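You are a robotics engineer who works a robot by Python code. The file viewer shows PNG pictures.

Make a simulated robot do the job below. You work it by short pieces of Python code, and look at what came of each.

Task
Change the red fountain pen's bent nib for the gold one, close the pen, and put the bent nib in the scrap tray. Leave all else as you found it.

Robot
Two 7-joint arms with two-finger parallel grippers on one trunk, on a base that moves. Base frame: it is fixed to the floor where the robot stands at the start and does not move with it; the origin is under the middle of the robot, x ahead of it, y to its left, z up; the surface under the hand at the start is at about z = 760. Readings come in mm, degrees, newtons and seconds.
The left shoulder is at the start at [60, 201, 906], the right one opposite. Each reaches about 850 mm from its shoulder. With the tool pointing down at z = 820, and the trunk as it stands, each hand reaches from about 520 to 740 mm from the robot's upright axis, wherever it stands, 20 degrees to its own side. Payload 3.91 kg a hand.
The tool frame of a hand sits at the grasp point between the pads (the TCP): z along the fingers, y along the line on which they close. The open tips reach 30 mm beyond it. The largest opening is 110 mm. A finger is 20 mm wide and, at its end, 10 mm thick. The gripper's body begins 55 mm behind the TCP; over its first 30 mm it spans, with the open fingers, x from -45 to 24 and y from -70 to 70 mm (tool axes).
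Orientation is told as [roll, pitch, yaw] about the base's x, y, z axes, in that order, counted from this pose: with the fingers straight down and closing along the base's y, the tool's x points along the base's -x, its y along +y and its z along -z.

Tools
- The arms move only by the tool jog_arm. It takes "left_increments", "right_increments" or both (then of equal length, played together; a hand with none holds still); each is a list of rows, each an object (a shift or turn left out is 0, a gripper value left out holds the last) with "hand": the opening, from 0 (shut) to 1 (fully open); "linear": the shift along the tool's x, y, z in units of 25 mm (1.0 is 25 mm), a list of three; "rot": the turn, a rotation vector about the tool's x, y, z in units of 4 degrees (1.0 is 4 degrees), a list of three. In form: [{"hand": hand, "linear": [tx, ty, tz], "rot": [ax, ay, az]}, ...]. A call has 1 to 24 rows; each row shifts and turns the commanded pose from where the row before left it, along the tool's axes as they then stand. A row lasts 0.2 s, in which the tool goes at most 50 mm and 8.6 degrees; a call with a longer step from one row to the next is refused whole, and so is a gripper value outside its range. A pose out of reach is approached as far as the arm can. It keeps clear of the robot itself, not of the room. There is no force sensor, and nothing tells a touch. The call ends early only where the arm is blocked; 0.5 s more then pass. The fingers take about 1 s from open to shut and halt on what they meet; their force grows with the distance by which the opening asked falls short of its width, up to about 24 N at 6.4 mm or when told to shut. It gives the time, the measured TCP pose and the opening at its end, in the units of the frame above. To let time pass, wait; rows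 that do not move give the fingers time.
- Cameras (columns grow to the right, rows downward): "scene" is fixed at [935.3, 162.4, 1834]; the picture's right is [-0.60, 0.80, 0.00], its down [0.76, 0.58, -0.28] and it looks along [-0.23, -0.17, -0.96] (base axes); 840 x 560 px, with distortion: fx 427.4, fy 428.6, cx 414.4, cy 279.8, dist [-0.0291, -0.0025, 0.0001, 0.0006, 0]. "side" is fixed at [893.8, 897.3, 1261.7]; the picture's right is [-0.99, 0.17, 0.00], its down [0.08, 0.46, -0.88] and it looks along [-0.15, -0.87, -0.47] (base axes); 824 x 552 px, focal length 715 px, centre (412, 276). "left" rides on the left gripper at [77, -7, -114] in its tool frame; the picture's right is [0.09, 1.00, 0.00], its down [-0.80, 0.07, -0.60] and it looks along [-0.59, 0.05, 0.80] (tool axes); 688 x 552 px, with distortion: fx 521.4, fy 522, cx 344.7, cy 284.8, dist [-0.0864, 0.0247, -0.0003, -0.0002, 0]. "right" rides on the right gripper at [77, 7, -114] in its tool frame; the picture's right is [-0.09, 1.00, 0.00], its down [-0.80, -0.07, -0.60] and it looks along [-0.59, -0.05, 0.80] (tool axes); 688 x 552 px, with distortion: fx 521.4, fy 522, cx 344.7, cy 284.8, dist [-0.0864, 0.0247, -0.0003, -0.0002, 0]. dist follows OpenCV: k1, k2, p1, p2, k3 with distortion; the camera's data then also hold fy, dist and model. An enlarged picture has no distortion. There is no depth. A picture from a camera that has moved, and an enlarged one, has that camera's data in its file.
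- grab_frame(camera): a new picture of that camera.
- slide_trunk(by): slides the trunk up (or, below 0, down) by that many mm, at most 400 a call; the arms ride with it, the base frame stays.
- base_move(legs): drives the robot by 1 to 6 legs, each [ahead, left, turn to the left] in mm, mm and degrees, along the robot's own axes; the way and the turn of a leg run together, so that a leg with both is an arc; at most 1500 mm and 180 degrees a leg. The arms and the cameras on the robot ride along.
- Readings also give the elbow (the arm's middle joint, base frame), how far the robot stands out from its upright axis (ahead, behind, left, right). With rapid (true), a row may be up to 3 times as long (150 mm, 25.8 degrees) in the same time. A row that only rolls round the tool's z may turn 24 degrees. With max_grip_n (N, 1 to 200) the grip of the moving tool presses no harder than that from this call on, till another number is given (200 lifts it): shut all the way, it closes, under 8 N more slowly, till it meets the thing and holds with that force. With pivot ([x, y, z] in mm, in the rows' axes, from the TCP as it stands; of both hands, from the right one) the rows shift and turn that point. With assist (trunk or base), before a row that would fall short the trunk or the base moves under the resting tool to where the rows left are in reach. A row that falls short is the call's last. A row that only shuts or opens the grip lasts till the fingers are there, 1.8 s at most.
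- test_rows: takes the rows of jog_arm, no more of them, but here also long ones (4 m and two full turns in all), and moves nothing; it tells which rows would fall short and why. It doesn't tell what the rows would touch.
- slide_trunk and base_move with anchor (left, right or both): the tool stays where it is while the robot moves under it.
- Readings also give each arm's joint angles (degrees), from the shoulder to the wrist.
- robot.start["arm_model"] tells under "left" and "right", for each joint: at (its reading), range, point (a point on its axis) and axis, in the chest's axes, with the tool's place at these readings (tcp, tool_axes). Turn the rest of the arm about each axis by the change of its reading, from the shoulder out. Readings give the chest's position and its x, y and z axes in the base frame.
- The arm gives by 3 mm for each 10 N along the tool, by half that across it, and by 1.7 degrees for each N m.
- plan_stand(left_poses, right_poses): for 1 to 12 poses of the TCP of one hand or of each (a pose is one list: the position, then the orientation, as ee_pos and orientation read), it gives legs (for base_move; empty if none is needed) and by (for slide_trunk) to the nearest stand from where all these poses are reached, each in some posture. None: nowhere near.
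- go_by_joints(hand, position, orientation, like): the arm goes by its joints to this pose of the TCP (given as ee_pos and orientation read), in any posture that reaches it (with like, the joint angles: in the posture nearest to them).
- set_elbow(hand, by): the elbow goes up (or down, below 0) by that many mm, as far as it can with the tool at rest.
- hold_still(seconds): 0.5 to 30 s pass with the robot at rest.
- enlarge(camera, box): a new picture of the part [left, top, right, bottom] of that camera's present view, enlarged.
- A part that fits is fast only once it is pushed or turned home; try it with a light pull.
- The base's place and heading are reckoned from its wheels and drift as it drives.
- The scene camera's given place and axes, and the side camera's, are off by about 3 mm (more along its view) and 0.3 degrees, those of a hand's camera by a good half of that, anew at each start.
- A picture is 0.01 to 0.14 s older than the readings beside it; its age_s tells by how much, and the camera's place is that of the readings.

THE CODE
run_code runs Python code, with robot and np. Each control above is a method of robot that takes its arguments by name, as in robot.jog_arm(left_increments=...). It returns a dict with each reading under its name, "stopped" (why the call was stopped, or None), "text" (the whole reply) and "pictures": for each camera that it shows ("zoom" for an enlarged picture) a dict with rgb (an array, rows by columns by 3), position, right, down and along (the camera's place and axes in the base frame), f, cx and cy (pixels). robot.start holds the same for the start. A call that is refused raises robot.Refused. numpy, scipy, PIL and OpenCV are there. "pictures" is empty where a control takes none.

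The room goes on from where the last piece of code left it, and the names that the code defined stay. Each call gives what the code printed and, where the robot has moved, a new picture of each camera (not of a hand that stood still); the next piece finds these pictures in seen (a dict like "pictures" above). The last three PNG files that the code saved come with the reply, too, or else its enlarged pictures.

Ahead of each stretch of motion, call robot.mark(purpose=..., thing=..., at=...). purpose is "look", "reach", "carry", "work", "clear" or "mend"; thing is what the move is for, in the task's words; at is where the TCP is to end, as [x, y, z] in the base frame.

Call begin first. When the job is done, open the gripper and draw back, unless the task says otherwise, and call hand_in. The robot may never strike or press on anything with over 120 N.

Request:
begin()

```text
The code runs in /workdir/runs/start0.
clock: 0.0
left_ee_pos: [439.3, -75.5, 903.6]
left_orientation: [0.1, 0.1, 0.0]
left_gripper_width: 110.2
left_joint angles: [-44.1, 42.5, -5.1, 76.8, -12.3, 74.2, 44.6]
left_elbow: [224.9, 139.0, 1192.3]
right_ee_pos: [372.9, -398.1, 996.6]
right_orientation: [0.1, 0.1, -0.1]
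right_gripper_width: 109.8
right_joint angles: [10.7, 1.7, -4.3, 87.0, -19.3, 86.2, -14.5]
right_elbow: [69.0, -317.2, 1224.9]
trunk travel left (down, up): [-350.0, 240.0]
robot x, y, heading: [-1.6, -0.9, 0.1]
stands out: [492.0, 287.0, 298.0, 468.0]
chest position: [1.4, -1.1, 906.3]
chest axes: [[1.0, 0.0, -0.0015], [0.0, 1.0, 0.0011], [0.0015, -0.0011, 1.0]]
at 0 s; pictures: scene, right, left, side
```

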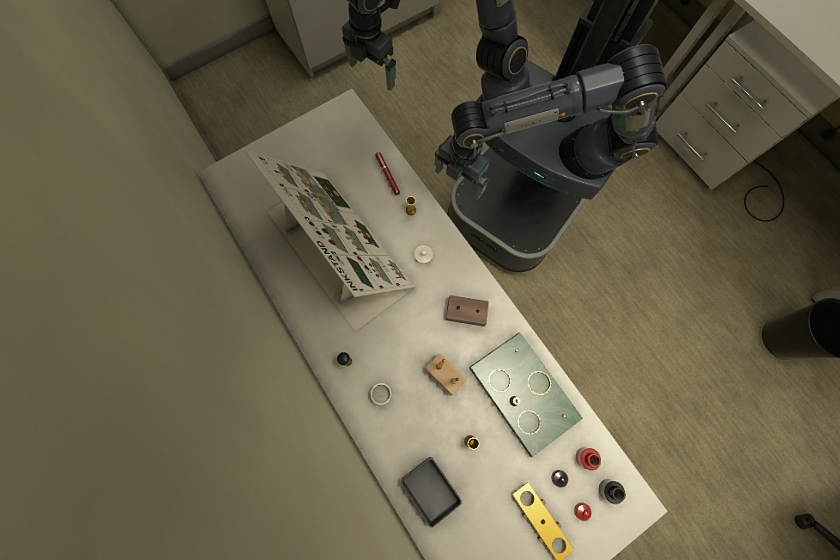

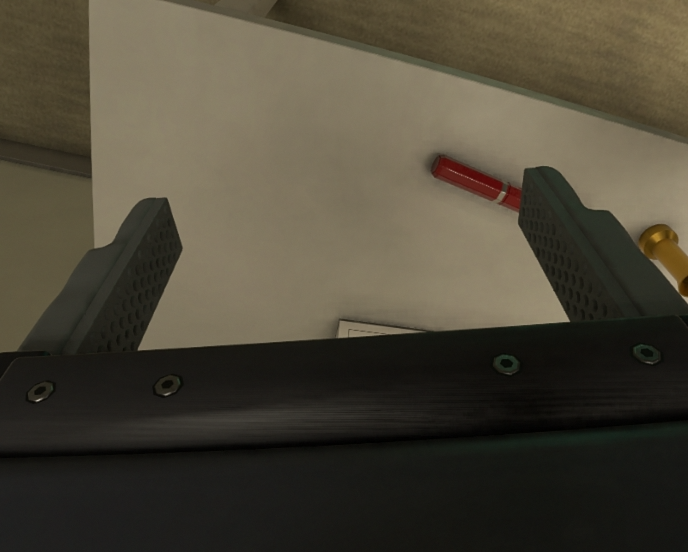

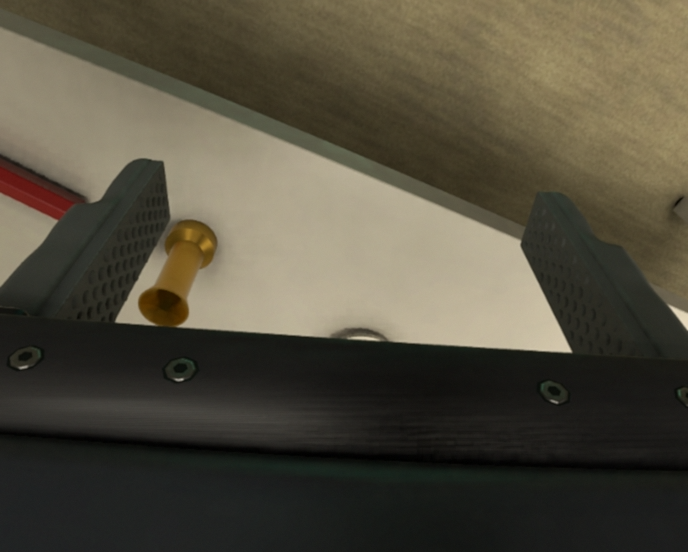

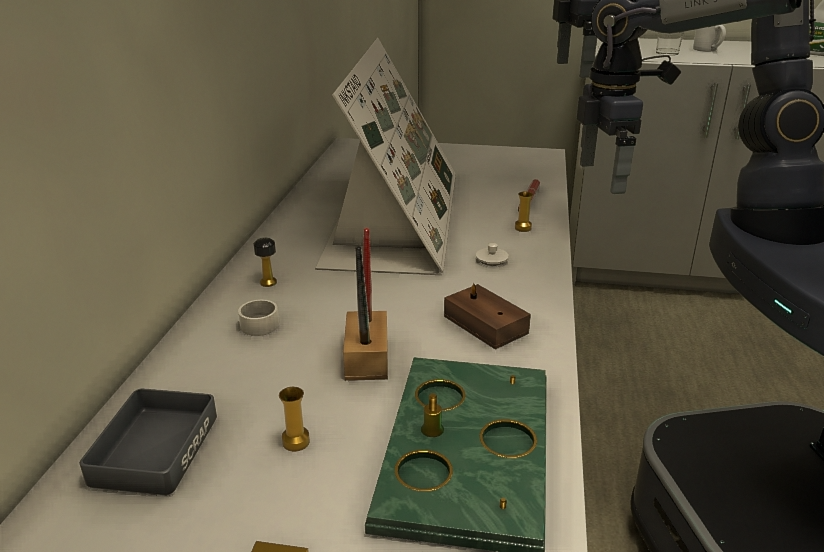

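```python
from PIL import Image
import cv2
print(robot.start.keys())
print(robot.start["arm_model"])
def enl(cam, box, name):
    r = robot.enlarge(camera=cam, box=box)
    p = r["pictures"]["zoom"]
    Image.fromarray(p["rgb"]).save(name)
    print(name, p["rgb"].shape, {k:(np.round(v,3) if k!='rgb' else None) for k,v in p.items() if k not in('rgb','model')})
    return p
z1=enl("scene",[350,140,440,220],"a.png")
z2=enl("side",[430,265,550,355],"b.png")
z3=enl("scene",[430,280,510,340],"c.png")
```

```text
dict_keys(['stopped', 'text', 'clock', 'left_ee_pos', 'left_orientation', 'left_gripper_width', 'left_joint angles', 'left_elbow', 'right_ee_pos', 'right_orientation', 'right_gripper_width', 'right_joint angles', 'right_elbow', 'trunk travel left (down, up)', 'robot x, y, heading', 'stands out', 'chest position', 'chest axes', 'pictures', 'arm_model'])
{'left': {'at': [-44.07, 42.55, -5.12, 76.76, -12.28, 74.22, 44.63], 'range': [[-129.0, 129.0], [-84.0, 118.0], [-147.0, 147.0], [2.0, 152.0], [-164.0, 164.0], [-115.0, 115.0], [-172.0, 172.0]], 'point': [[58.8, 147.1, -151.0], [58.6, 202.4, 0.1], [107.8, 183.3, 86.7], [222.4, 138.8, 288.8], [290.8, 71.3, 261.9], [436.2, -72.3, 204.7], [436.4, -72.4, 134.7]], 'axis': [[-0.0014, 0.3439, 0.939], [0.6959, 0.6747, -0.2461], [-0.4845, 0.1882, -0.8543], [0.6458, 0.7357, -0.2042], [-0.6853, 0.6765, 0.2697], [0.7027, 0.7115, 0.0006], [-0.0022, 0.0012, 1.0]], 'slides': [False, False, False, False, False, False, False], 'tcp': [436.6, -72.5, -0.3], 'tool_axes': [[-1.0, 0.0001, -0.0022], [0.0001, 1.0, -0.0012], [0.0022, -0.0012, -1.0]]}, 'right': {'at': [10.7, 1.68, -4.26, 86.97, -19.26, 86.17, -14.54], 'range': [[-129.0, 129.0], [-84.0, 118.0], [-147.0, 147.0], [2.0, 152.0], [-164.0, 164.0], [-115.0, 115.0], [-172.0, 172.0]], 'point':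 [[58.8, -145.4, -150.7], [58.6, -200.4, 0.5], [61.4, -235.6, 95.6], [67.9, -317.6, 317.4], [164.3, -342.6, 311.0], [369.3, -395.8, 297.3], [369.4, -395.8, 227.3]], 'axis': [[0.0014, 0.3419, -0.9398], [0.1852, 0.9234, 0.3362], [0.0274, -0.3468, 0.9375], [0.2575, 0.9087, 0.3286], [0.966, -0.2505, -0.0645], [0.251, 0.968, -0.0005], [0.0021, -0.0011, -1.0]], 'slides': [False, False, False, False, False, False, False], 'tcp': [369.7, -396.0, 92.3], 'tool_axes': [[-1.0, -0.0001, -0.0021], [-0.0001, 1.0, -0.0011], [0.0021, -0.0011, -1.0]]}}
a.png (564, 840, 3) {'position': array([ 935.3,  162.4, 1834. ]), 'right': array([-0.604,  0.797,  0.   ]), 'down': array([ 0.764,  0.58 , -0.283]), 'along': array([-0.225, -0.171, -0.959]), 'f': np.float64(3003.6), 'cx': np.float64(557.2), 'cy': np.float64(983.3), 'age_s': np.float64(0.038)}
b.png (552, 824, 3) {'position': array([ 893.8,  897.3, 1261.7]), 'right': array([-0.986,  0.165,  0.   ]), 'down': array([ 0.078,  0.464, -0.882]), 'along': array([-0.146, -0.87 , -0.471]), 'f': np.float64(4385.6), 'cx': np.float64(-66.4), 'cy': np.float64(67.5), 'age_s': np.float64(0.021)}
c.png (564, 840, 3) {'position': array([ 935.3,  162.4, 1834. ]), 'right': array([-0.604,  0.797,  0.   ]), 'down': array([ 0.764,  0.58 , -0.283]), 'along': array([-0.225, -0.171, -0.959]), 'f': np.float64(4020.5), 'cx': np.float64(-103.9), 'cy': np.float64(-1.7), 'age_s': np.float64(0.038)}
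at 0 s; pictures: a.png, b.png, c.png
```

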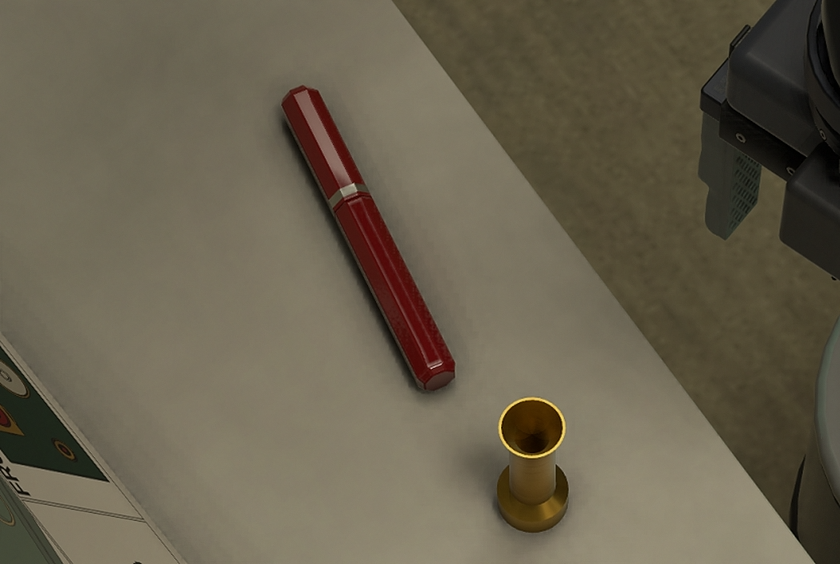

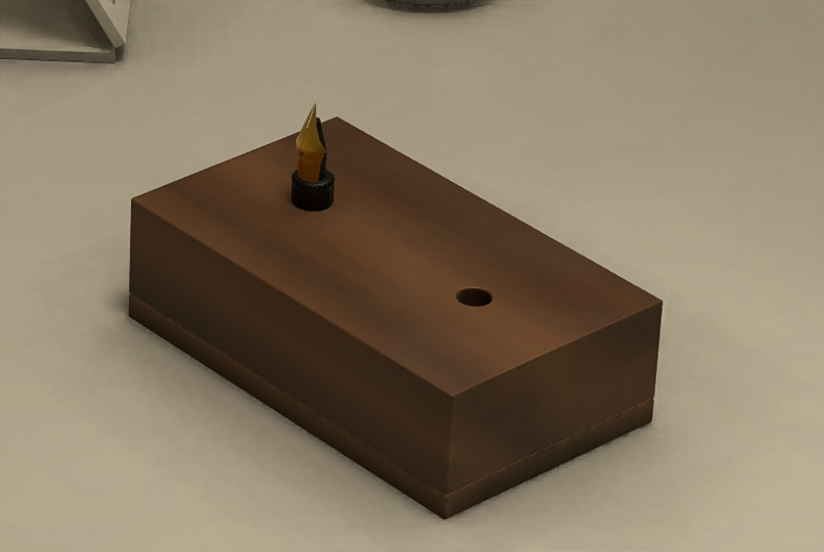

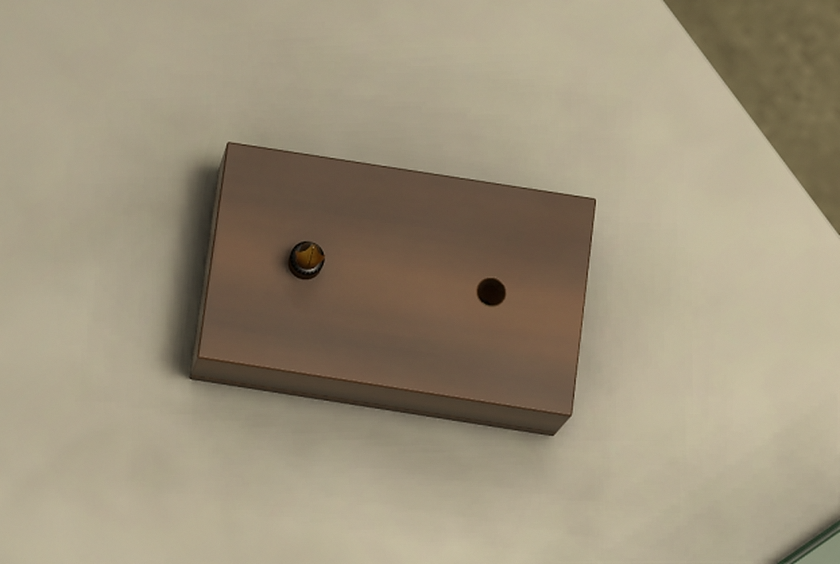

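```python
z4=enl("scene",[245,140,425,310],"a.png")
z5=enl("side",[320,215,420,385],"b.png")
z6=enl("side",[490,165,570,240],"c.png")
```

```text
a.png (564, 840, 3) {'position': array([ 935.3,  162.4, 1834. ]), 'right': array([-0.604,  0.797,  0.   ]), 'down': array([ 0.764,  0.58 , -0.283]), 'along': array([-0.225, -0.171, -0.959]), 'f': np.float64(1411.0), 'cx': np.float64(684.6), 'cy': np.float64(464.1), 'age_s': np.float64(0.038)}
b.png (552, 824, 3) {'position': array([ 893.8,  897.3, 1261.7]), 'right': array([-0.986,  0.165,  0.   ]), 'down': array([ 0.078,  0.464, -0.882]), 'along': array([-0.146, -0.87 , -0.471]), 'f': np.float64(2321.8), 'cx': np.float64(548.4), 'cy': np.float64(198.1), 'age_s': np.float64(0.021)}
c.png (552, 824, 3) {'position': array([ 893.8,  897.3, 1261.7]), 'right': array([-0.986,  0.165,  0.   ]), 'down': array([ 0.078,  0.464, -0.882]), 'along': array([-0.146, -0.87 , -0.471]), 'f': np.float64(5262.8), 'cx': np.float64(-456.5), 'cy': np.float64(817.0), 'age_s': np.float64(0.021)}
at 0 s; pictures: a.png, b.png, c.png
```

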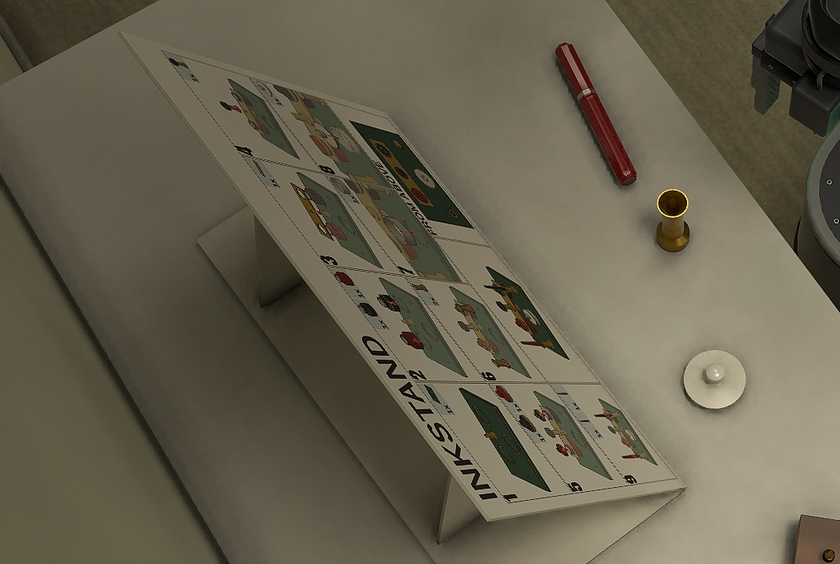

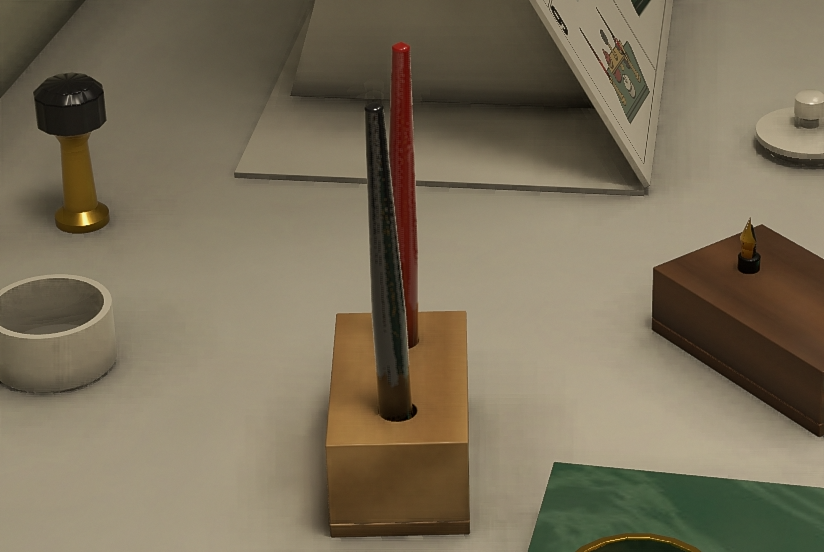

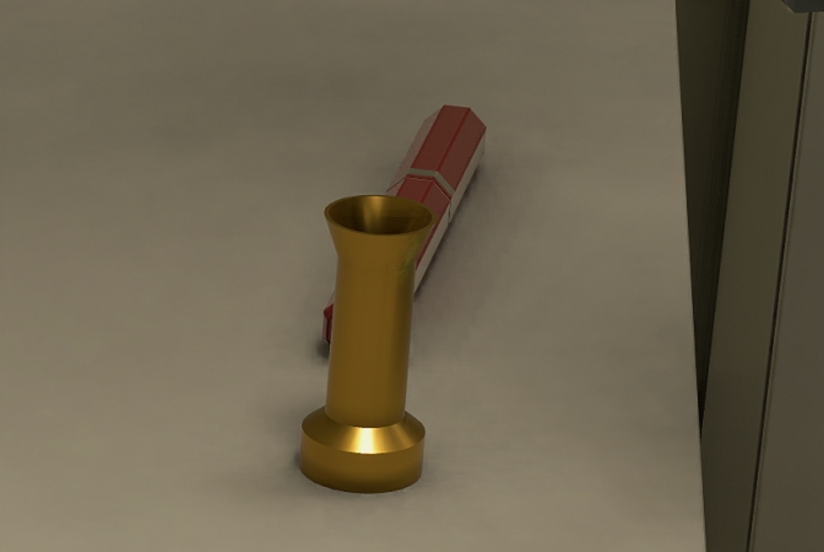

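```python
z7=enl("right",[420,130,540,226],"a.png")
z8=enl("side",[455,275,495,305],"b.png")
z9=enl("left",[0,130,130,234],"c.png")
```

```text
a.png (548, 688, 3) {'position': array([ 295.9, -390.8, 1109.6]), 'right': array([0.088, 0.996, 0.002]), 'down': array([ 0.802, -0.072,  0.593]), 'along': array([ 0.591, -0.051, -0.805]), 'f': np.float64(2895.5), 'cx': np.float64(-418.5), 'cy': np.float64(875.0), 'age_s': np.float64(0.053)}
b.png (552, 824, 3) {'position': array([ 893.8,  897.3, 1261.7]), 'right': array([-0.986,  0.165,  0.   ]), 'down': array([ 0.078,  0.464, -0.882]), 'along': array([-0.146, -0.87 , -0.471]), 'f': np.float64(11440.8), 'cx': np.float64(-596.0), 'cy': np.float64(52.0), 'age_s': np.float64(0.021)}
c.png (548, 688, 3) {'position': array([ 363.2,  -83.2, 1016.8]), 'right': array([-0.087,  0.996,  0.001]), 'down': array([0.801, 0.069, 0.594]), 'along': array([ 0.592,  0.053, -0.804]), 'f': np.float64(2537.4), 'cx': np.float64(1748.4), 'cy': np.float64(791.0), 'age_s': np.float64(0.033)}
at 0 s; pictures: a.png, b.png, c.png
```

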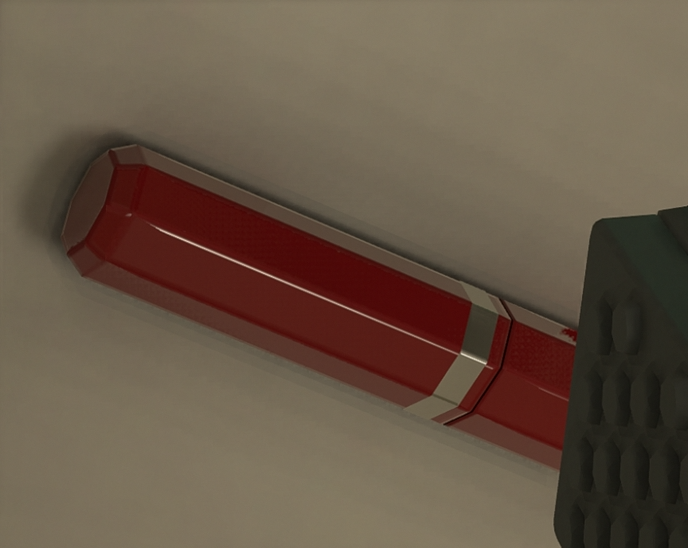

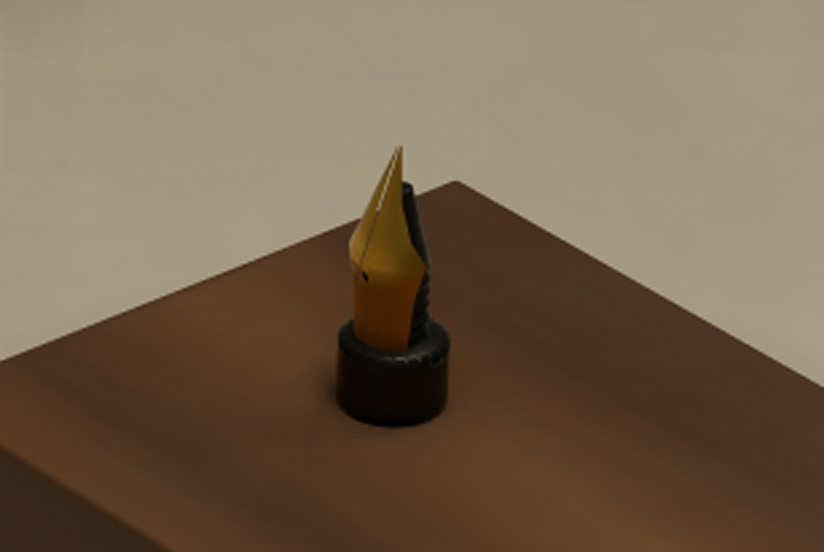

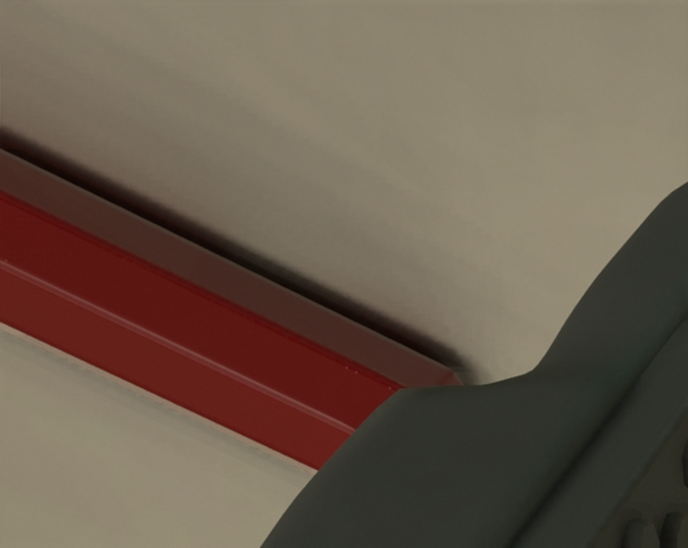

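```python
from scipy.spatial.transform import Rotation as Rot
np.set_printoptions(precision=2, suppress=True, linewidth=150)
def ray(p,u,v):
    if 'dist' in p and p.get('dist') is not None and np.any(p['dist']):
        K=np.array([[p['f'],0,p['cx']],[0,p.get('fy',p['f']),p['cy']],[0,0,1.]])
        x,y=cv2.undistortPoints(np.array([[[u,v]]],float),K,np.array(p['dist'],float))[0,0]
    else:
        x=(u-p['cx'])/p['f']; y=(v-p['cy'])/p.get('fy',p['f'])
    d=np.array(p['along'])+x*np.array(p['right'])+y*np.array(p['down'])
    return np.array(p['position'],float), d/np.linalg.norm(d)
def onz(p,u,v,z):
    o,d=ray(p,u,v); return o+d*(z-o[2])/d[2]
def tri(*obs):
    A=np.zeros((3,3));b=np.zeros(3);rs=[]
    for p,u,v in obs:
        o,d=ray(p,u,v);M=np.eye(3)-np.outer(d,d);A+=M;b+=M@o;rs.append((o,M))
    X=np.linalg.solve(A,b)
    return X,[round(float(np.linalg.norm(M@(X-o))),2) for o,M in rs]
def proj(p,X):
    X=np.array(X,float)-np.array(p['position'])
    c=np.array([X@np.array(p['right']),X@np.array(p['down']),X@np.array(p['along'])])
    if 'dist' in p and p.get('dist') is not None:
        K=np.array([[p['f'],0,p['cx']],[0,p.get('fy',p['f']),p['cy']],[0,0,1.]])
        return cv2.projectPoints(c[None],np.zeros(3),np.zeros(3),K,np.array(p['dist'],float))[0][0,0]
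    return np.array([p['cx']+p['f']*c[0]/c[2],p['cy']+p.get('fy',p['f'])*c[1]/c[2]])
print({k:v for k,v in robot.start['pictures']['left'].items() if k!='rgb'})
print({k:v for k,v in z1.items() if k!='rgb'})
# block corners: side z2, scene z3
print('hole',tri((z2,474,297),(z3,491,292)))
print('corner',tri((z2,454,396),(z3,572,415)))
print('corner',tri((z2,662,301),(z3,596,199)))
print('corner',tri((z2,337,117),(z3,228,142)))
print('corner',tri((z2,132,198),(z3,199,357)))
print('bottom',tri((z2,446,518),(z3,553,435)))
print('bottom',tri((z2,129,317),(z3,190,378)))
print('nib tip',tri((z2,315,104),(z3,312,247)))
print('funnel top',tri((z6,380,215),(z1,532,428)))
print('cap end', tri((z1,298,95),(z7,88,200)))
print('band', tri((z1,349,190),(z7,478,345)))
for z in (760,768,777):
    print(z,onz(z1,298,95,z),onz(z1,438,381,z),onz(z1,351,197,z),onz(z7,88,200,z),onz(z7,503,350,z))
```

```text
{'position': array([ 363.2,  -83.2, 1016.8]), 'right': array([-0.09,  1.  ,  0.  ]), 'down': array([0.8 , 0.07, 0.59]), 'along': array([ 0.59,  0.05, -0.8 ]), 'f': 521.4, 'cx': 344.7, 'cy': 284.8, 'fy': 522.0, 'dist': array([-0.09,  0.02, -0.  , -0.  ,  0.  ]), 'model': 'radial', 'age_s': 0.033}
{'position': array([ 935.3,  162.4, 1834. ]), 'right': array([-0.6,  0.8,  0. ]), 'down': array([ 0.76,  0.58, -0.28]), 'along': array([-0.23, -0.17, -0.96]), 'f': 3003.6, 'cx': 557.2, 'cy': 983.3, 'age_s': 0.038}
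hole (array([658.25, 151.53, 794.  ]), [2.41, 2.41])
corner (array([672.37, 187.19, 793.72]), [2.41, 2.41])
corner (array([620.58, 159.43, 793.94]), [2.44, 2.44])
corner (array([667.21,  72.23, 794.23]), [2.35, 2.35])
corner (array([719.25, 100.23, 794.4 ]), [2.21, 2.21])
bottom (array([672.45, 186.9 , 764.47]), [2.58, 2.58])
bottom (array([719.2 ,  99.87, 764.4 ]), [2.22, 2.22])
nib tip (array([682.49, 108.09, 818.05]), [2.74, 2.74])
funnel top (array([ 531.53, -153.21,  827.57]), [2.68, 2.68])
cap end (array([ 448.68, -339.43,  765.54]), [0.37, 0.37])
band (array([ 471.71, -291.8 ,  771.14]), [1.65, 1.65])
760 [ 445.96 -341.71  760.  ] [ 513.62 -216.8   760.  ] [ 469.82 -295.3   760.  ] [ 451.37 -338.91  760.  ] [ 477.42 -283.86  760.  ]
768 [ 449.61 -337.95  768.  ] [ 516.76 -213.98  768.  ] [ 473.28 -291.89  768.  ] [ 447.81 -340.09  768.  ] [ 473.27 -286.31  768.  ]
777 [ 453.71 -333.73  777.  ] [ 520.3 -210.8  777. ] [ 477.18 -288.06  777.  ] [ 443.81 -341.43  777.  ] [ 468.6  -289.06  777.  ]
at 0 s; pictures: none, as the robot has not moved
```

```python
S=robot.start['pictures']['scene']; D=robot.start['pictures']['side']
PL=robot.start['pictures']['left']; PR=robot.start['pictures']['right']
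for n,(u,v) in dict(c1=(353,89),c2=(667,511),c3=(199,174),lid=(423,254),cup=(380,394),pl1=(518,334),pl2=(582,418),pl3=(532,457),pl4=(471,368),cardL=(413,288),cardb=(356,331),cardb2=(268,210)).items():
    print(n,onz(S,u,v,762))
z10=enl("scene",[385,445,485,535],"a.png")
z11=enl("side",[70,375,230,505],"b.png")
print('dip red',tri((S,441,364),(D,367,229)),'dip black',tri((S,455,380),(D,358,247)))
print('card top',tri((S,355,296),(D,334,94)),tri((S,249,152),(D,378,38)))
print('card bot',tri((S,413,288),(D,443,271)))
print('funnel2',tri((S,472,442),(D,291,393)))
# top view mosaic
xs=np.arange(-350,1200,1.5); ys=np.arange(900,-650,-1.5)
XX,YY=np.meshgrid(xs[::-1],ys,indexing='ij')
P=np.stack([XX,YY,np.full_like(XX,762)],-1).reshape(-1,3)-S['position']
c=np.stack([P@S['right'],P@S['down'],P@S['along']],-1)
K=np.array([[S['f'],0,S['cx']],[0,S['fy'],S['cy']],[0,0,1.]])
uv=cv2.projectPoints(c,np.zeros(3),np.zeros(3),K,np.array(S['dist'],float))[0].reshape(*XX.shape,2).astype(np.float32)
top=cv2.remap(S['rgb'],uv[...,0],uv[...,1],cv2.INTER_LINEAR)
for x in range(-300,1200,100):
    r=int((xs[-1]-x)/1.5); cv2.line(top,(0,r),(top.shape[1],r),(0,255,255),1); cv2.putText(top,str(x),(2,r-2),0,0.4,(255,255,0))
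for y in range(-600,900,100):
    cc=int((900-y)/1.5); cv2.line(top,(cc,0),(cc,top.shape[0]),(0,255,255),1); cv2.putText(top,str(y),(cc+2,12),0,0.4,(255,255,0))
Image.fromarray(top).save('c.png')
```

```text
c1 [ 317.03 -540.67  762.  ]
c2 [772.98 766.46 762.  ]
c3 [ 805.22 -707.61  762.  ]
lid [613.  -53.4 762. ]
cup [964.08  79.21 762.  ]
pl1 [638.98 265.92 762.  ]
pl2 [715.44 501.08 762.  ]
pl3 [861.31 452.28 762.  ]
pl4 [779.64 219.63 762.  ]
cardL [703.59 -17.99 762.  ]
cardb [880.22 -64.82 762.  ]
cardb2 [ 768.45 -471.59  762.  ]
a.png (564, 840, 3) {'position': array([ 935.3,  162.4, 1834. ]), 'right': array([-0.6,  0.8,  0. ]), 'down': array([ 0.76,  0.58, -0.28]), 'along': array([-0.23, -0.17, -0.96]), 'f': np.float64(2621.5), 'cx': np.float64(292.7), 'cy': np.float64(-1014.7), 'age_s': np.float64(0.038)}
b.png (552, 824, 3) {'position': array([ 893.8,  897.3, 1261.7]), 'right': array([-0.99,  0.17,  0.  ]), 'down': array([ 0.08,  0.46, -0.88]), 'along': array([-0.15, -0.87, -0.47]), 'f': np.float64(3036.2), 'cx': np.float64(1524.5), 'cy': np.float64(-420.4), 'age_s': np.float64(0.021)}
dip red (array([827.99, 156.28, 925.15]), [6.57, 6.57]) dip black (array([839.65, 198.68, 924.05]), [3.67, 3.67])
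card top (array([ 840.53,  -53.21, 1028.73]), [1.66, 1.66]) (array([ 733.21, -439.39, 1031.87]), [1.17, 1.17])
card bot (array([699.82, -16.09, 770.73]), [5.56, 5.56])
funnel2 (array([918.83, 311.49, 823.12]), [0.98, 0.98])
at 0 s; pictures: a.png, b.png, c.png
```

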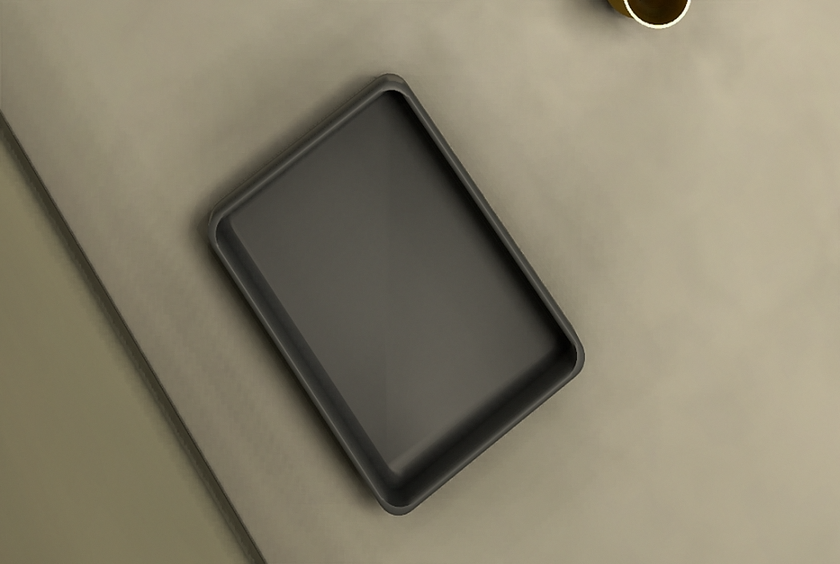

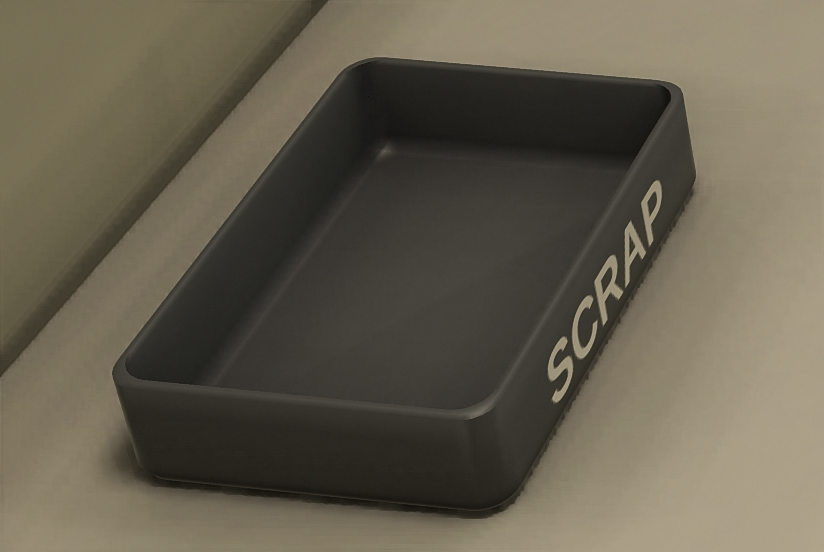

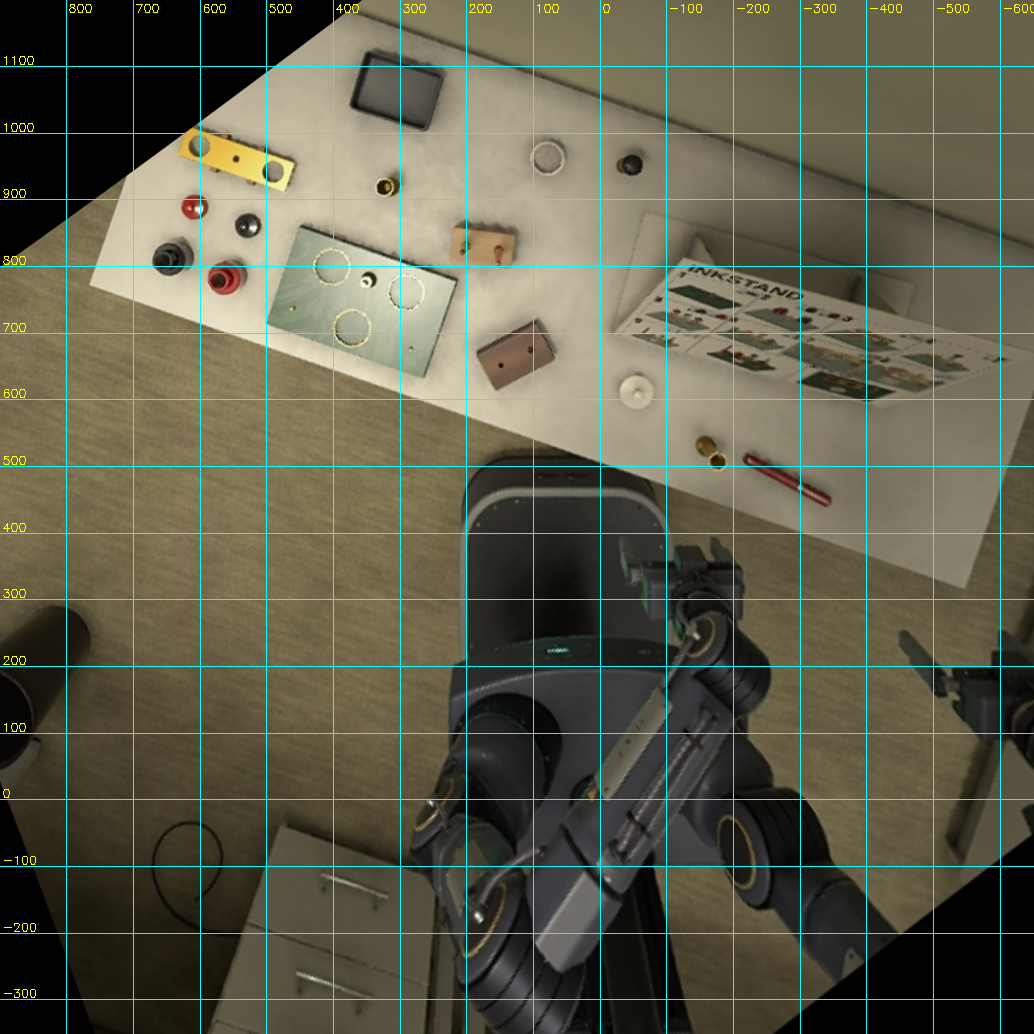

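```python
def Rof(o): return Rot.from_euler('xyz',o,degrees=True).as_matrix()@np.diag([-1.,1,-1])
def oof(R): return Rot.from_matrix(R@np.diag([-1.,1,-1])).as_euler('xyz',degrees=True)
st=robot.start
fr1=enl("right",[90,180,215,280],"a.png")
fr2=enl("right",[500,150,625,250],"b.png")
fl1=enl("left",[90,140,215,240],"c.png")
for h,ps in (('right',(fr1,fr2)),('left',(fl1,))):
    R=Rof(st[h+'_orientation']);p=np.array(st[h+'_ee_pos'])
    for pic in ps:
        print(h,[ (x,y,proj(pic,p+R@np.array([x,y,30.])).round(0)) for x in (10,-10) for y in (-55,55)])
```

```text
a.png (548, 688, 3) {'position': array([ 295.9, -390.8, 1109.6]), 'right': array([0.09, 1.  , 0.  ]), 'down': array([ 0.8 , -0.07,  0.59]), 'along': array([ 0.59, -0.05, -0.81]), 'f': np.float64(2755.4), 'cx': np.float64(1376.9), 'cy': np.float64(569.6), 'age_s': np.float64(0.053)}
b.png (548, 688, 3) {'position': array([ 295.9, -390.8, 1109.6]), 'right': array([0.09, 1.  , 0.  ]), 'down': array([ 0.8 , -0.07,  0.59]), 'along': array([ 0.59, -0.05, -0.81]), 'f': np.float64(2713.2), 'cx': np.float64(-814.6), 'cy': np.float64(725.8), 'age_s': np.float64(0.053)}
c.png (548, 688, 3) {'position': array([ 363.2,  -83.2, 1016.8]), 'right': array([-0.09,  1.  ,  0.  ]), 'down': array([0.8 , 0.07, 0.59]), 'along': array([ 0.59,  0.05, -0.8 ]), 'f': np.float64(2740.6), 'cx': np.float64(1373.6), 'cy': np.float64(781.9), 'age_s': np.float64(0.033)}
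right [(10, -55, array([394., 103.])), (10, 55, array([2341.,  -53.])), (-10, -55, array([491., 396.])), (-10, 55, array([2301.,  261.]))]
right [(10, -55, array([-1782.,   266.])), (10, 55, array([135., 112.])), (-10, -55, array([-1687.,   554.])), (-10, 55, array([ 95., 421.]))]
left [(10, -55, array([417., 141.])), (10, 55, array([2359.,  298.])), (-10, -55, array([457., 455.])), (-10, 55, array([2261.,  591.]))]
at 0 s; pictures: a.png, b.png, c.png
```

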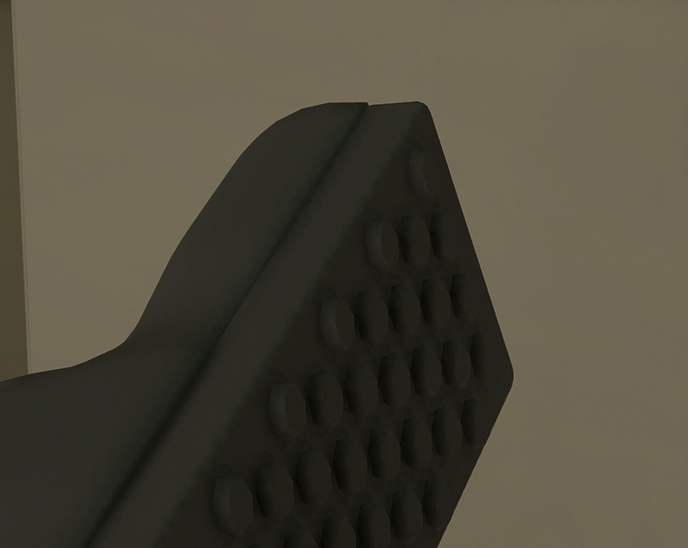

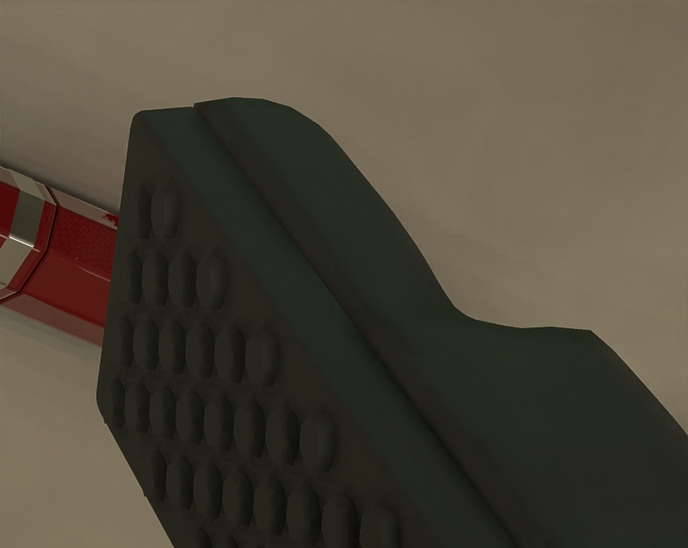

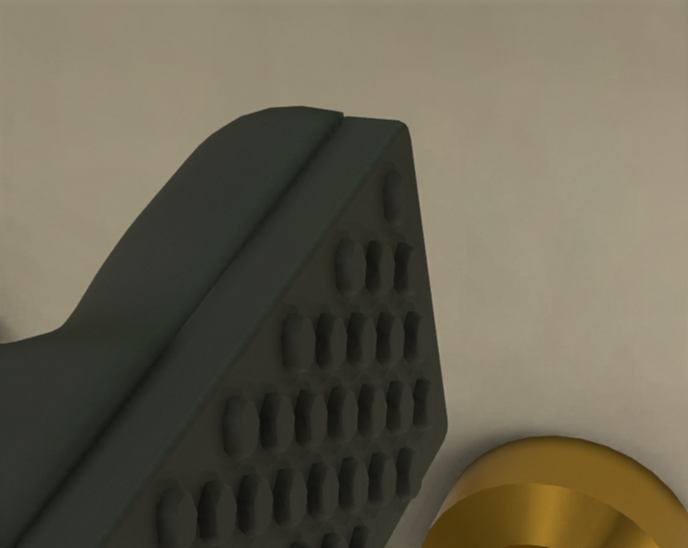

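```python
from scipy.spatial.transform import Slerp
from scipy.optimize import least_squares
state=dict(robot.start)
def pose(h,s=None):
    s=s or state
    return np.array(s[h+'_ee_pos'],float),Rof(s[h+'_orientation'])
def Rdown(yaw,tilt=0):  # fingers down, yaw about z; tilt>0 leans the fingers away from the camera side (forward)
    return Rot.from_euler('z',yaw,degrees=True).as_matrix()@Rot.from_euler('y',-tilt,degrees=True).as_matrix()@np.diag([-1.,1,-1])
def Rside(az):  # fingers level at azimuth az, tool x up
    z=np.array([np.cos(np.radians(az)),np.sin(np.radians(az)),0]);x=np.array([0,0,1.]);return np.stack([x,np.cross(z,x),z],1)
def dense(wps,blend=40,n=60):
    """polyline of poses with rounded corners -> dense list"""
    def lerp(a,b,t):
        return (a[0]+(b[0]-a[0])*t, a[1]@Rot.from_rotvec(Rot.from_matrix(a[1].T@b[1]).as_rotvec()*t).as_matrix())
    def L(a,b): return max(np.linalg.norm(b[0]-a[0]),np.degrees(Rot.from_matrix(a[1].T@b[1]).magnitude())*5,1e-6)
    bl=blend if hasattr(blend,'__len__') else [blend]*(len(wps)-2)
    out=[wps[0]];cur=wps[0]
    for i in range(1,len(wps)-1):
        a,b,c=wps[i-1],wps[i],wps[i+1]
        f1=min(0.5 if i>1 else 0.95,bl[i-1]/L(a,b));f2=min(0.5 if i<len(wps)-2 else 0.95,bl[i-1]/L(b,c))
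        s=lerp(b,a,f1);e=lerp(b,c,f2)
        out+=[lerp(cur,s,t) for t in np.linspace(0,1,n)[1:]]
        out+=[lerp(lerp(s,b,t),lerp(b,e,t),t) for t in np.linspace(0,1,n)[1:]]
        cur=e
    out+=[lerp(cur,wps[-1],t) for t in np.linspace(0,1,n)[1:]]
    return out
def sample(dn,v=40,w=7.5,N=None,ramp=(1.5,2.0)):
    P=np.array([d[0] for d in dn]);Rr=Rot.from_matrix(np.array([d[1] for d in dn]))
    ds=np.maximum(np.linalg.norm(np.diff(P,axis=0),axis=1)/v,np.degrees((Rr[:-1].inv()*Rr[1:]).magnitude())/w)+1e-9
    s=np.r_[0,np.cumsum(ds)];T=s[-1]
    if N is None: N=max(1,int(np.ceil(T+(ramp[0]+ramp[1])/2*min(1,T/1.5))))
    tt=np.linspace(0,N,N*20+1);vel=np.minimum(1,np.minimum(tt/max(ramp[0],1e-6),(N-tt)/max(ramp[1],1e-6)))+1e-6
    cs=np.r_[0,np.cumsum((vel[1:]+vel[:-1])/2)];cs=cs/cs[-1]*T
    si=np.clip(cs[::20],0,T)
    Pi=np.stack([np.interp(si,s,P[:,k]) for k in range(3)],1);Ri=Slerp(s,Rr)(si).as_matrix()
    return list(zip(Pi,Ri))
def torows(ps,hand=None):
    rows=[]
    for i in range(1,len(ps)):
        (p0,R0),(p1,R1)=ps[i-1],ps[i]
        r=dict(linear=[float(x) for x in R0.T@(p1-p0)/25],rot=[float(x) for x in np.degrees(Rot.from_matrix(R0.T@R1).as_rotvec())/4])
        if hand is not None:
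            hv=hand[i-1] if hasattr(hand,'__len__') else hand
            if hv is not None: r['hand']=float(hv)
        rows.append(r)
    return rows
def plan(h,wps,hand=None,blend=40,start=None,**k):
    return torows(sample(dense([start or pose(h)]+[(np.array(p,float),R) for p,R in wps],blend),**k),hand)
def show(r):
    for h in('left','right'):
        print(h,r[h+'_ee_pos'],r[h+'_orientation'],'w',r[h+'_gripper_width'],'j',r[h+'_joint angles'],'elb',r[h+'_elbow'])
    print('t',r['clock'],'stopped',r['stopped'],'base',r['robot x, y, heading'],'chest',r['chest position'])
log=[]
def jog(**k):
    global state
    r=robot.jog_arm(**k);state=r;log.append(r);show(r);return r
# arm model
AM=robot.start['arm_model']
def fk(h,q,full=False):
    m=AM[h];R=np.eye(3);t=np.zeros(3);pts=[]
    for i in range(7):
        a=np.array(m['axis'][i]);a=a/np.linalg.norm(a);pt=np.array(m['point'][i])
        pts.append(R@pt+t)
        Ri=Rot.from_rotvec(a*np.radians(q[i]-m['at'][i])).as_matrix()
        t=t+R@(pt-Ri@pt);R=R@Ri
    p=R@np.array(m['tcp'])+t;Rt=R@np.array(m['tool_axes']).T
    return (p,Rt,np.array(pts)) if full else (p,Rt)
def ik(h,p,R,q0,zc=906.3,wq=0.02):
    lo,hi=np.array(AM[h]['range']).T;p=np.array(p,float)-[1.4,-1.1,zc];q0=np.array(q0,float)
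    def f(q):
        a,b=fk(h,q);return np.r_[a-p,np.degrees(Rot.from_matrix(b.T@R).as_rotvec())*3,(q-q0)*wq]
    s=least_squares(f,np.clip(q0,lo+3.01,hi-3.01),bounds=(lo+3,hi-3));return s.x,np.linalg.norm(s.fun[:6])
rows=plan('right',[((482,-272,855),Rdown(61.6))],hand=0.42)
print(len(rows));r=robot.test_rows(right_increments=rows);print(r['text']);print(r.keys())
r=robot.plan_stand(left_poses=[[1055,300,805,0,-25,-15],[682,110,825,0,0,-19],[700,60,950,0,0,-19]],right_poses=[[482,-272,793,0,0,61.6],[690,40,900]+list(oof(Rside(50)))]);print(r['text'])
```

```text
10
every row is in reach
dict_keys(['stopped', 'text', 'every row is in reach', 'pictures'])
solution.py:74: UserWarning: Gimbal lock detected. Setting third angle to zero since it is not possible to uniquely determine all angles.
legs: [[375.0, 150.0, 0.0], [0.0, 0.0, -15.0]]
by: -100.0
at 0 s; pictures: scene, side
```

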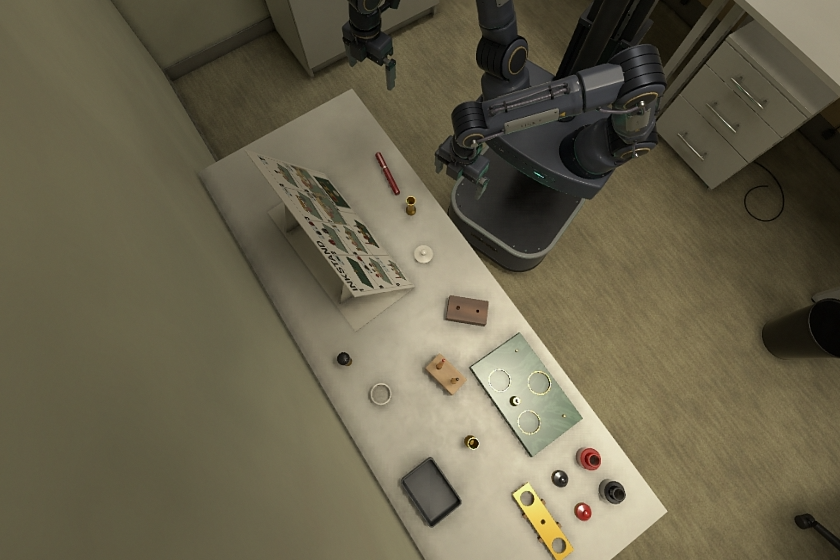

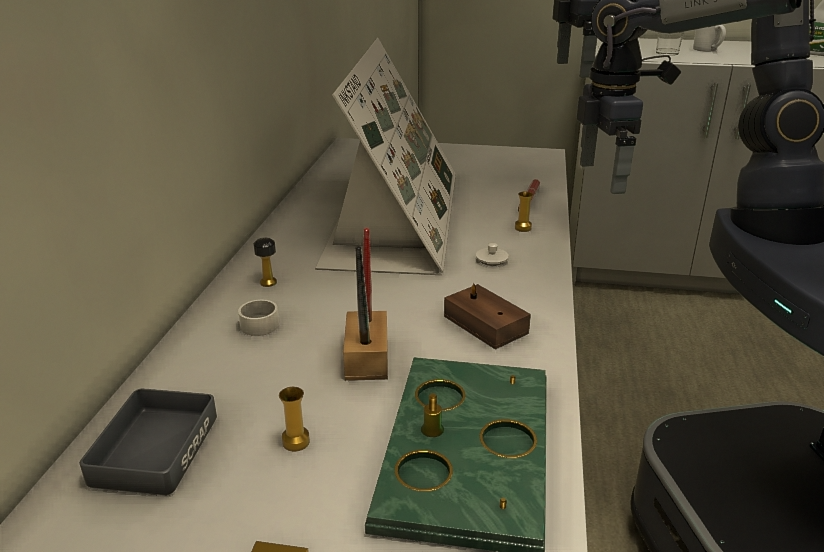

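```python
import warnings; warnings.filterwarnings('ignore')
q=np.array(state['right_joint angles'])
q,e=ik('right',(482,-272,793),Rdown(61.6),q);print('pick',q,e)
qp=q.copy()
for az in (60,75,90):
    Ra,Rb=Rdown(61.6),Rside(az)
    rv=Rot.from_matrix(Rb@Ra.T).as_rotvec();ang=np.linalg.norm(rv);ax=rv/ang
    print('az',az,'angle',np.degrees(ang),ax)
    q=qp.copy()
    for t in np.linspace(0,1,7):
        p=np.array([482,-272,880])*(1-t)+np.array([440,-110,915])*t
        R=Rot.from_rotvec(ax*ang*t).as_matrix()@Ra
        for _ in range(2): q,e=ik('right',p,R,q)
        print(' ',round(t,2),q.round(0),round(e,1),'z',R[:,2],'x',R[:,0],'elb',fk('right',q,True)[2][3]+[0,0,906])
    ps=sample(dense([pose('right'),(np.array([482,-272,793.]),Ra),(np.array([482,-272,880.]),Ra),(np.array([440,-110,915.]),Rb)],blend=5),v=140,w=24,ramp=(0.01,0.01))
    print(len(ps),robot.test_rows(right_increments=torows(ps))['text'])
```

```text
pick [ 10.94  30.54   8.41  95.51 -29.41  56.66 -48.37] 0.0074897360089943524
az 60 angle 178.86864753127634 [-0.34 -0.62  0.71]
  0.0 [  9.  24.  11.  89. -26.  70. -51.] 0.0 z [ 0.  0. -1.] x [-0.48 -0.88  0.  ] elb [ 192.24 -325.44 1190.67]
  0.17 [  5.  14.  13. 107. -43.  49. -53.] 0.0 z [ 0.34 -0.11 -0.93] x [-0.14 -0.99  0.07] elb [ 140.65 -318.9  1212.23]
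  0.33 [  3.   8.  13. 124. -75.  29. -40.] 0.0 z [ 0.65 -0.08 -0.75] x [ 0.18 -0.95  0.26] elb [ 102.32 -316.74 1220.83]
  0.5 [  17.    6.   25.  136. -148.   25.    6.] 0.0 z [ 0.86  0.09 -0.5 ] x [ 0.38 -0.78  0.5 ] elb [  93.75 -325.7  1218.45]
  0.67 [  73.   44.   85.  141. -161.   39.  -39.] 0.0 z [ 0.9   0.35 -0.26] x [ 0.41 -0.51  0.75] elb [ 128.88 -494.31 1057.95]
  0.83 [  78.   68.   89.  137. -161.   20.  -84.] 0.0 z [ 0.77  0.63 -0.07] x [ 0.27 -0.23  0.93] elb [ 124.59 -531.73  917.98]
  1.0 [  75.   67.   84.  127. -161.  -10. -106.] 0.0 z [0.5  0.87 0.  ] x [-0. -0.  1.] elb [ 139.04 -527.92  929.43]
12 every row is in reach
az 75 angle 170.5355922427285 [ 0.26  0.66 -0.7 ]
  0.0 [  9.  24.  11.  89. -26.  70. -51.] 0.0 z [ 0.  0. -1.] x [-0.48 -0.88  0.  ] elb [ 192.24 -325.44 1190.67]
  0.17 [  8.  32.   9.  76. -13.  89. -36.] 0.0 z [-0.29  0.18 -0.94] x [-0.74 -0.67  0.1 ] elb [ 236.99 -321.45 1166.83]
  0.33 [ 10.  39.   8.  70.   2. 101. -18.] 0.0 z [-0.47  0.43 -0.77] x [-0.86 -0.41  0.29] elb [ 265.5  -325.37 1142.77]
  0.5 [ 14.  41.   6.  72.  20. 103.   1.] 0.0 z [-0.49  0.69 -0.54] x [-0.83 -0.16  0.54] elb [ 272.54 -336.9  1129.76]
  0.67 [17. 39.  5. 82. 38. 97. 16.] 0.0 z [-0.34  0.89 -0.29] x [-0.64  0.01  0.77] elb [ 261.1  -349.33 1132.47]
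  0.83 [19. 34.  3. 98. 56. 86. 27.] 0.0 z [-0.07  0.99 -0.1 ] x [-0.34  0.07  0.94] elb [ 238.19 -355.55 1147.17]
  1.0 [ 19.  28.   3. 116.  77.  73.  32.] 0.0 z [0.26 0.97 0.  ] x [ 0. -0.  1.] elb [ 209.48 -351.96 1168.25]
12 every row is in reach
az 90 angle 160.02206852425687 [ 0.18  0.7  -0.7 ]
  0.0 [  9.  24.  11.  89. -26.  70. -51.] 0.0 z [ 0.  0. -1.] x [-0.48 -0.88  0.  ] elb [ 192.24 -325.44 1190.67]
  0.17 [  6.  33.   9.  76. -16.  90. -35.] 0.0 z [-0.3   0.13 -0.95] x [-0.71 -0.69  0.13] elb [ 239.24 -316.82 1167.39]
  0.33 [  7.  40.   7.  68.  -2. 103. -18.] 0.0 z [-0.51  0.34 -0.79] x [-0.82 -0.45  0.34] elb [ 272.93 -314.86 1141.47]
  0.5 [ 10.  43.   5.  67.  14. 109.   1.] 0.0 z [-0.58  0.57 -0.57] x [-0.79 -0.23  0.57] elb [ 287.34 -321.74 1123.76]
  0.67 [ 13.  43.   4.  74.  31. 105.  19.] 0.0 z [-0.51  0.79 -0.34] x [-0.61 -0.05  0.79] elb [ 283.16 -333.28 1121.36]
  0.83 [15. 39.  2. 88. 48. 96. 31.] 0.0 z [-0.3   0.95 -0.13] x [-0.33  0.03  0.95] elb [ 265.61 -342.39 1132.85]
  1.0 [ 16.  34.   1. 105.  65.  84.  40.] 0.0 z [0. 1. 0.] x [ 0. -0.  1.] elb [ 239.63 -344.29 1153.02]
11 every row is in reach
at 0 s; pictures: scene, side
```

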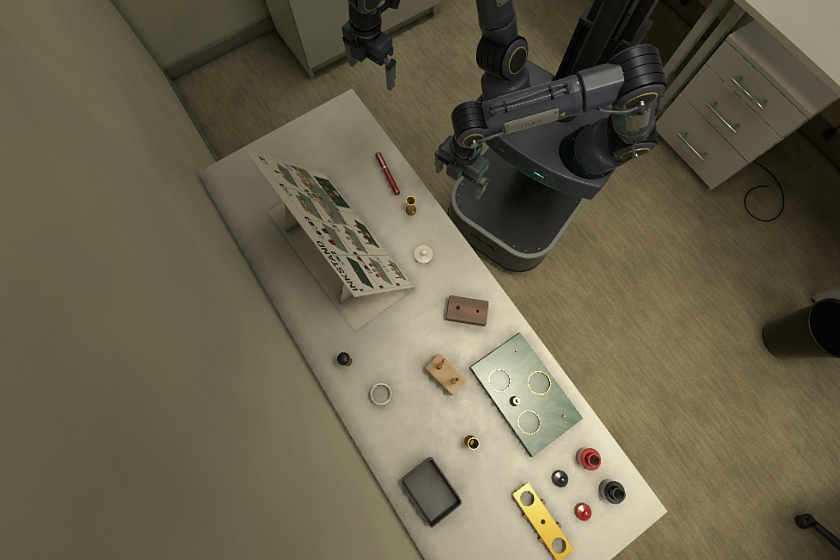

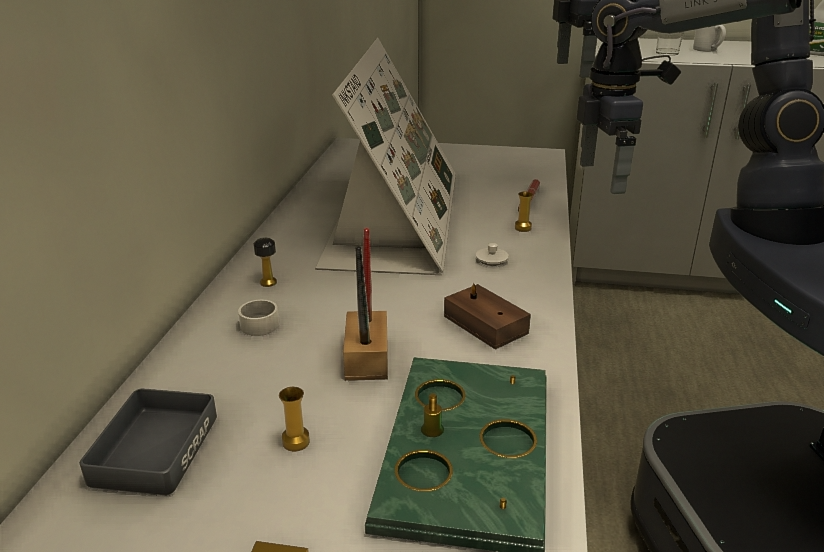

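```python
robot.mark(purpose="reach",thing="red fountain pen's barrel",at=[482,-272,793])
rows=plan('right',[((482,-272,850),Rdown(61.6))],hand=0.40)
r=jog(right_increments=rows)
print(r['pictures'].keys())
H1=robot.grab_frame(camera='right')['pictures']['right']; sH1=dict(state)
h1=enl('right',[230,0,460,184],'a.png')
h2=enl('right',[230,160,460,344],'b.png')
```

```text
left [439.6, -75.6, 903.9] [0.1, 0.1, 0.0] w 110.2 j [-44.1, 42.6, -5.1, 76.6, -12.3, 74.4, 44.7] elb [224.9, 139.0, 1192.3]
right [480.1, -270.9, 851.3] [0.0, -0.1, 61.8] w 43.9 j [6.0, 24.6, 5.6, 92.6, -24.9, 64.6, -51.6] elb [201.3, -321.9, 1190.6]
t 3.1 stopped None base [-1.6, -0.9, 0.1] chest [1.7, -0.9, 906.3]
dict_keys([])
a.png (548, 688, 3) {'position': array([ 436.4, -336.2,  964.2]), 'right': array([-0.84,  0.55, -0.  ]), 'down': array([0.44, 0.67, 0.6 ]), 'along': array([ 0.33,  0.5 , -0.8 ]), 'f': np.float64(1490.3), 'cx': np.float64(342.9), 'cy': np.float64(836.2), 'age_s': np.float64(0.03)}
b.png (548, 688, 3) {'position': array([ 436.4, -336.2,  964.2]), 'right': array([-0.84,  0.55, -0.  ]), 'down': array([0.44, 0.67, 0.6 ]), 'along': array([ 0.33,  0.5 , -0.8 ]), 'f': np.float64(1542.0), 'cx': np.float64(342.9), 'cy': np.float64(371.9), 'age_s': np.float64(0.03)}
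at 3 s; pictures: scene, right, side, a.png, b.png
```

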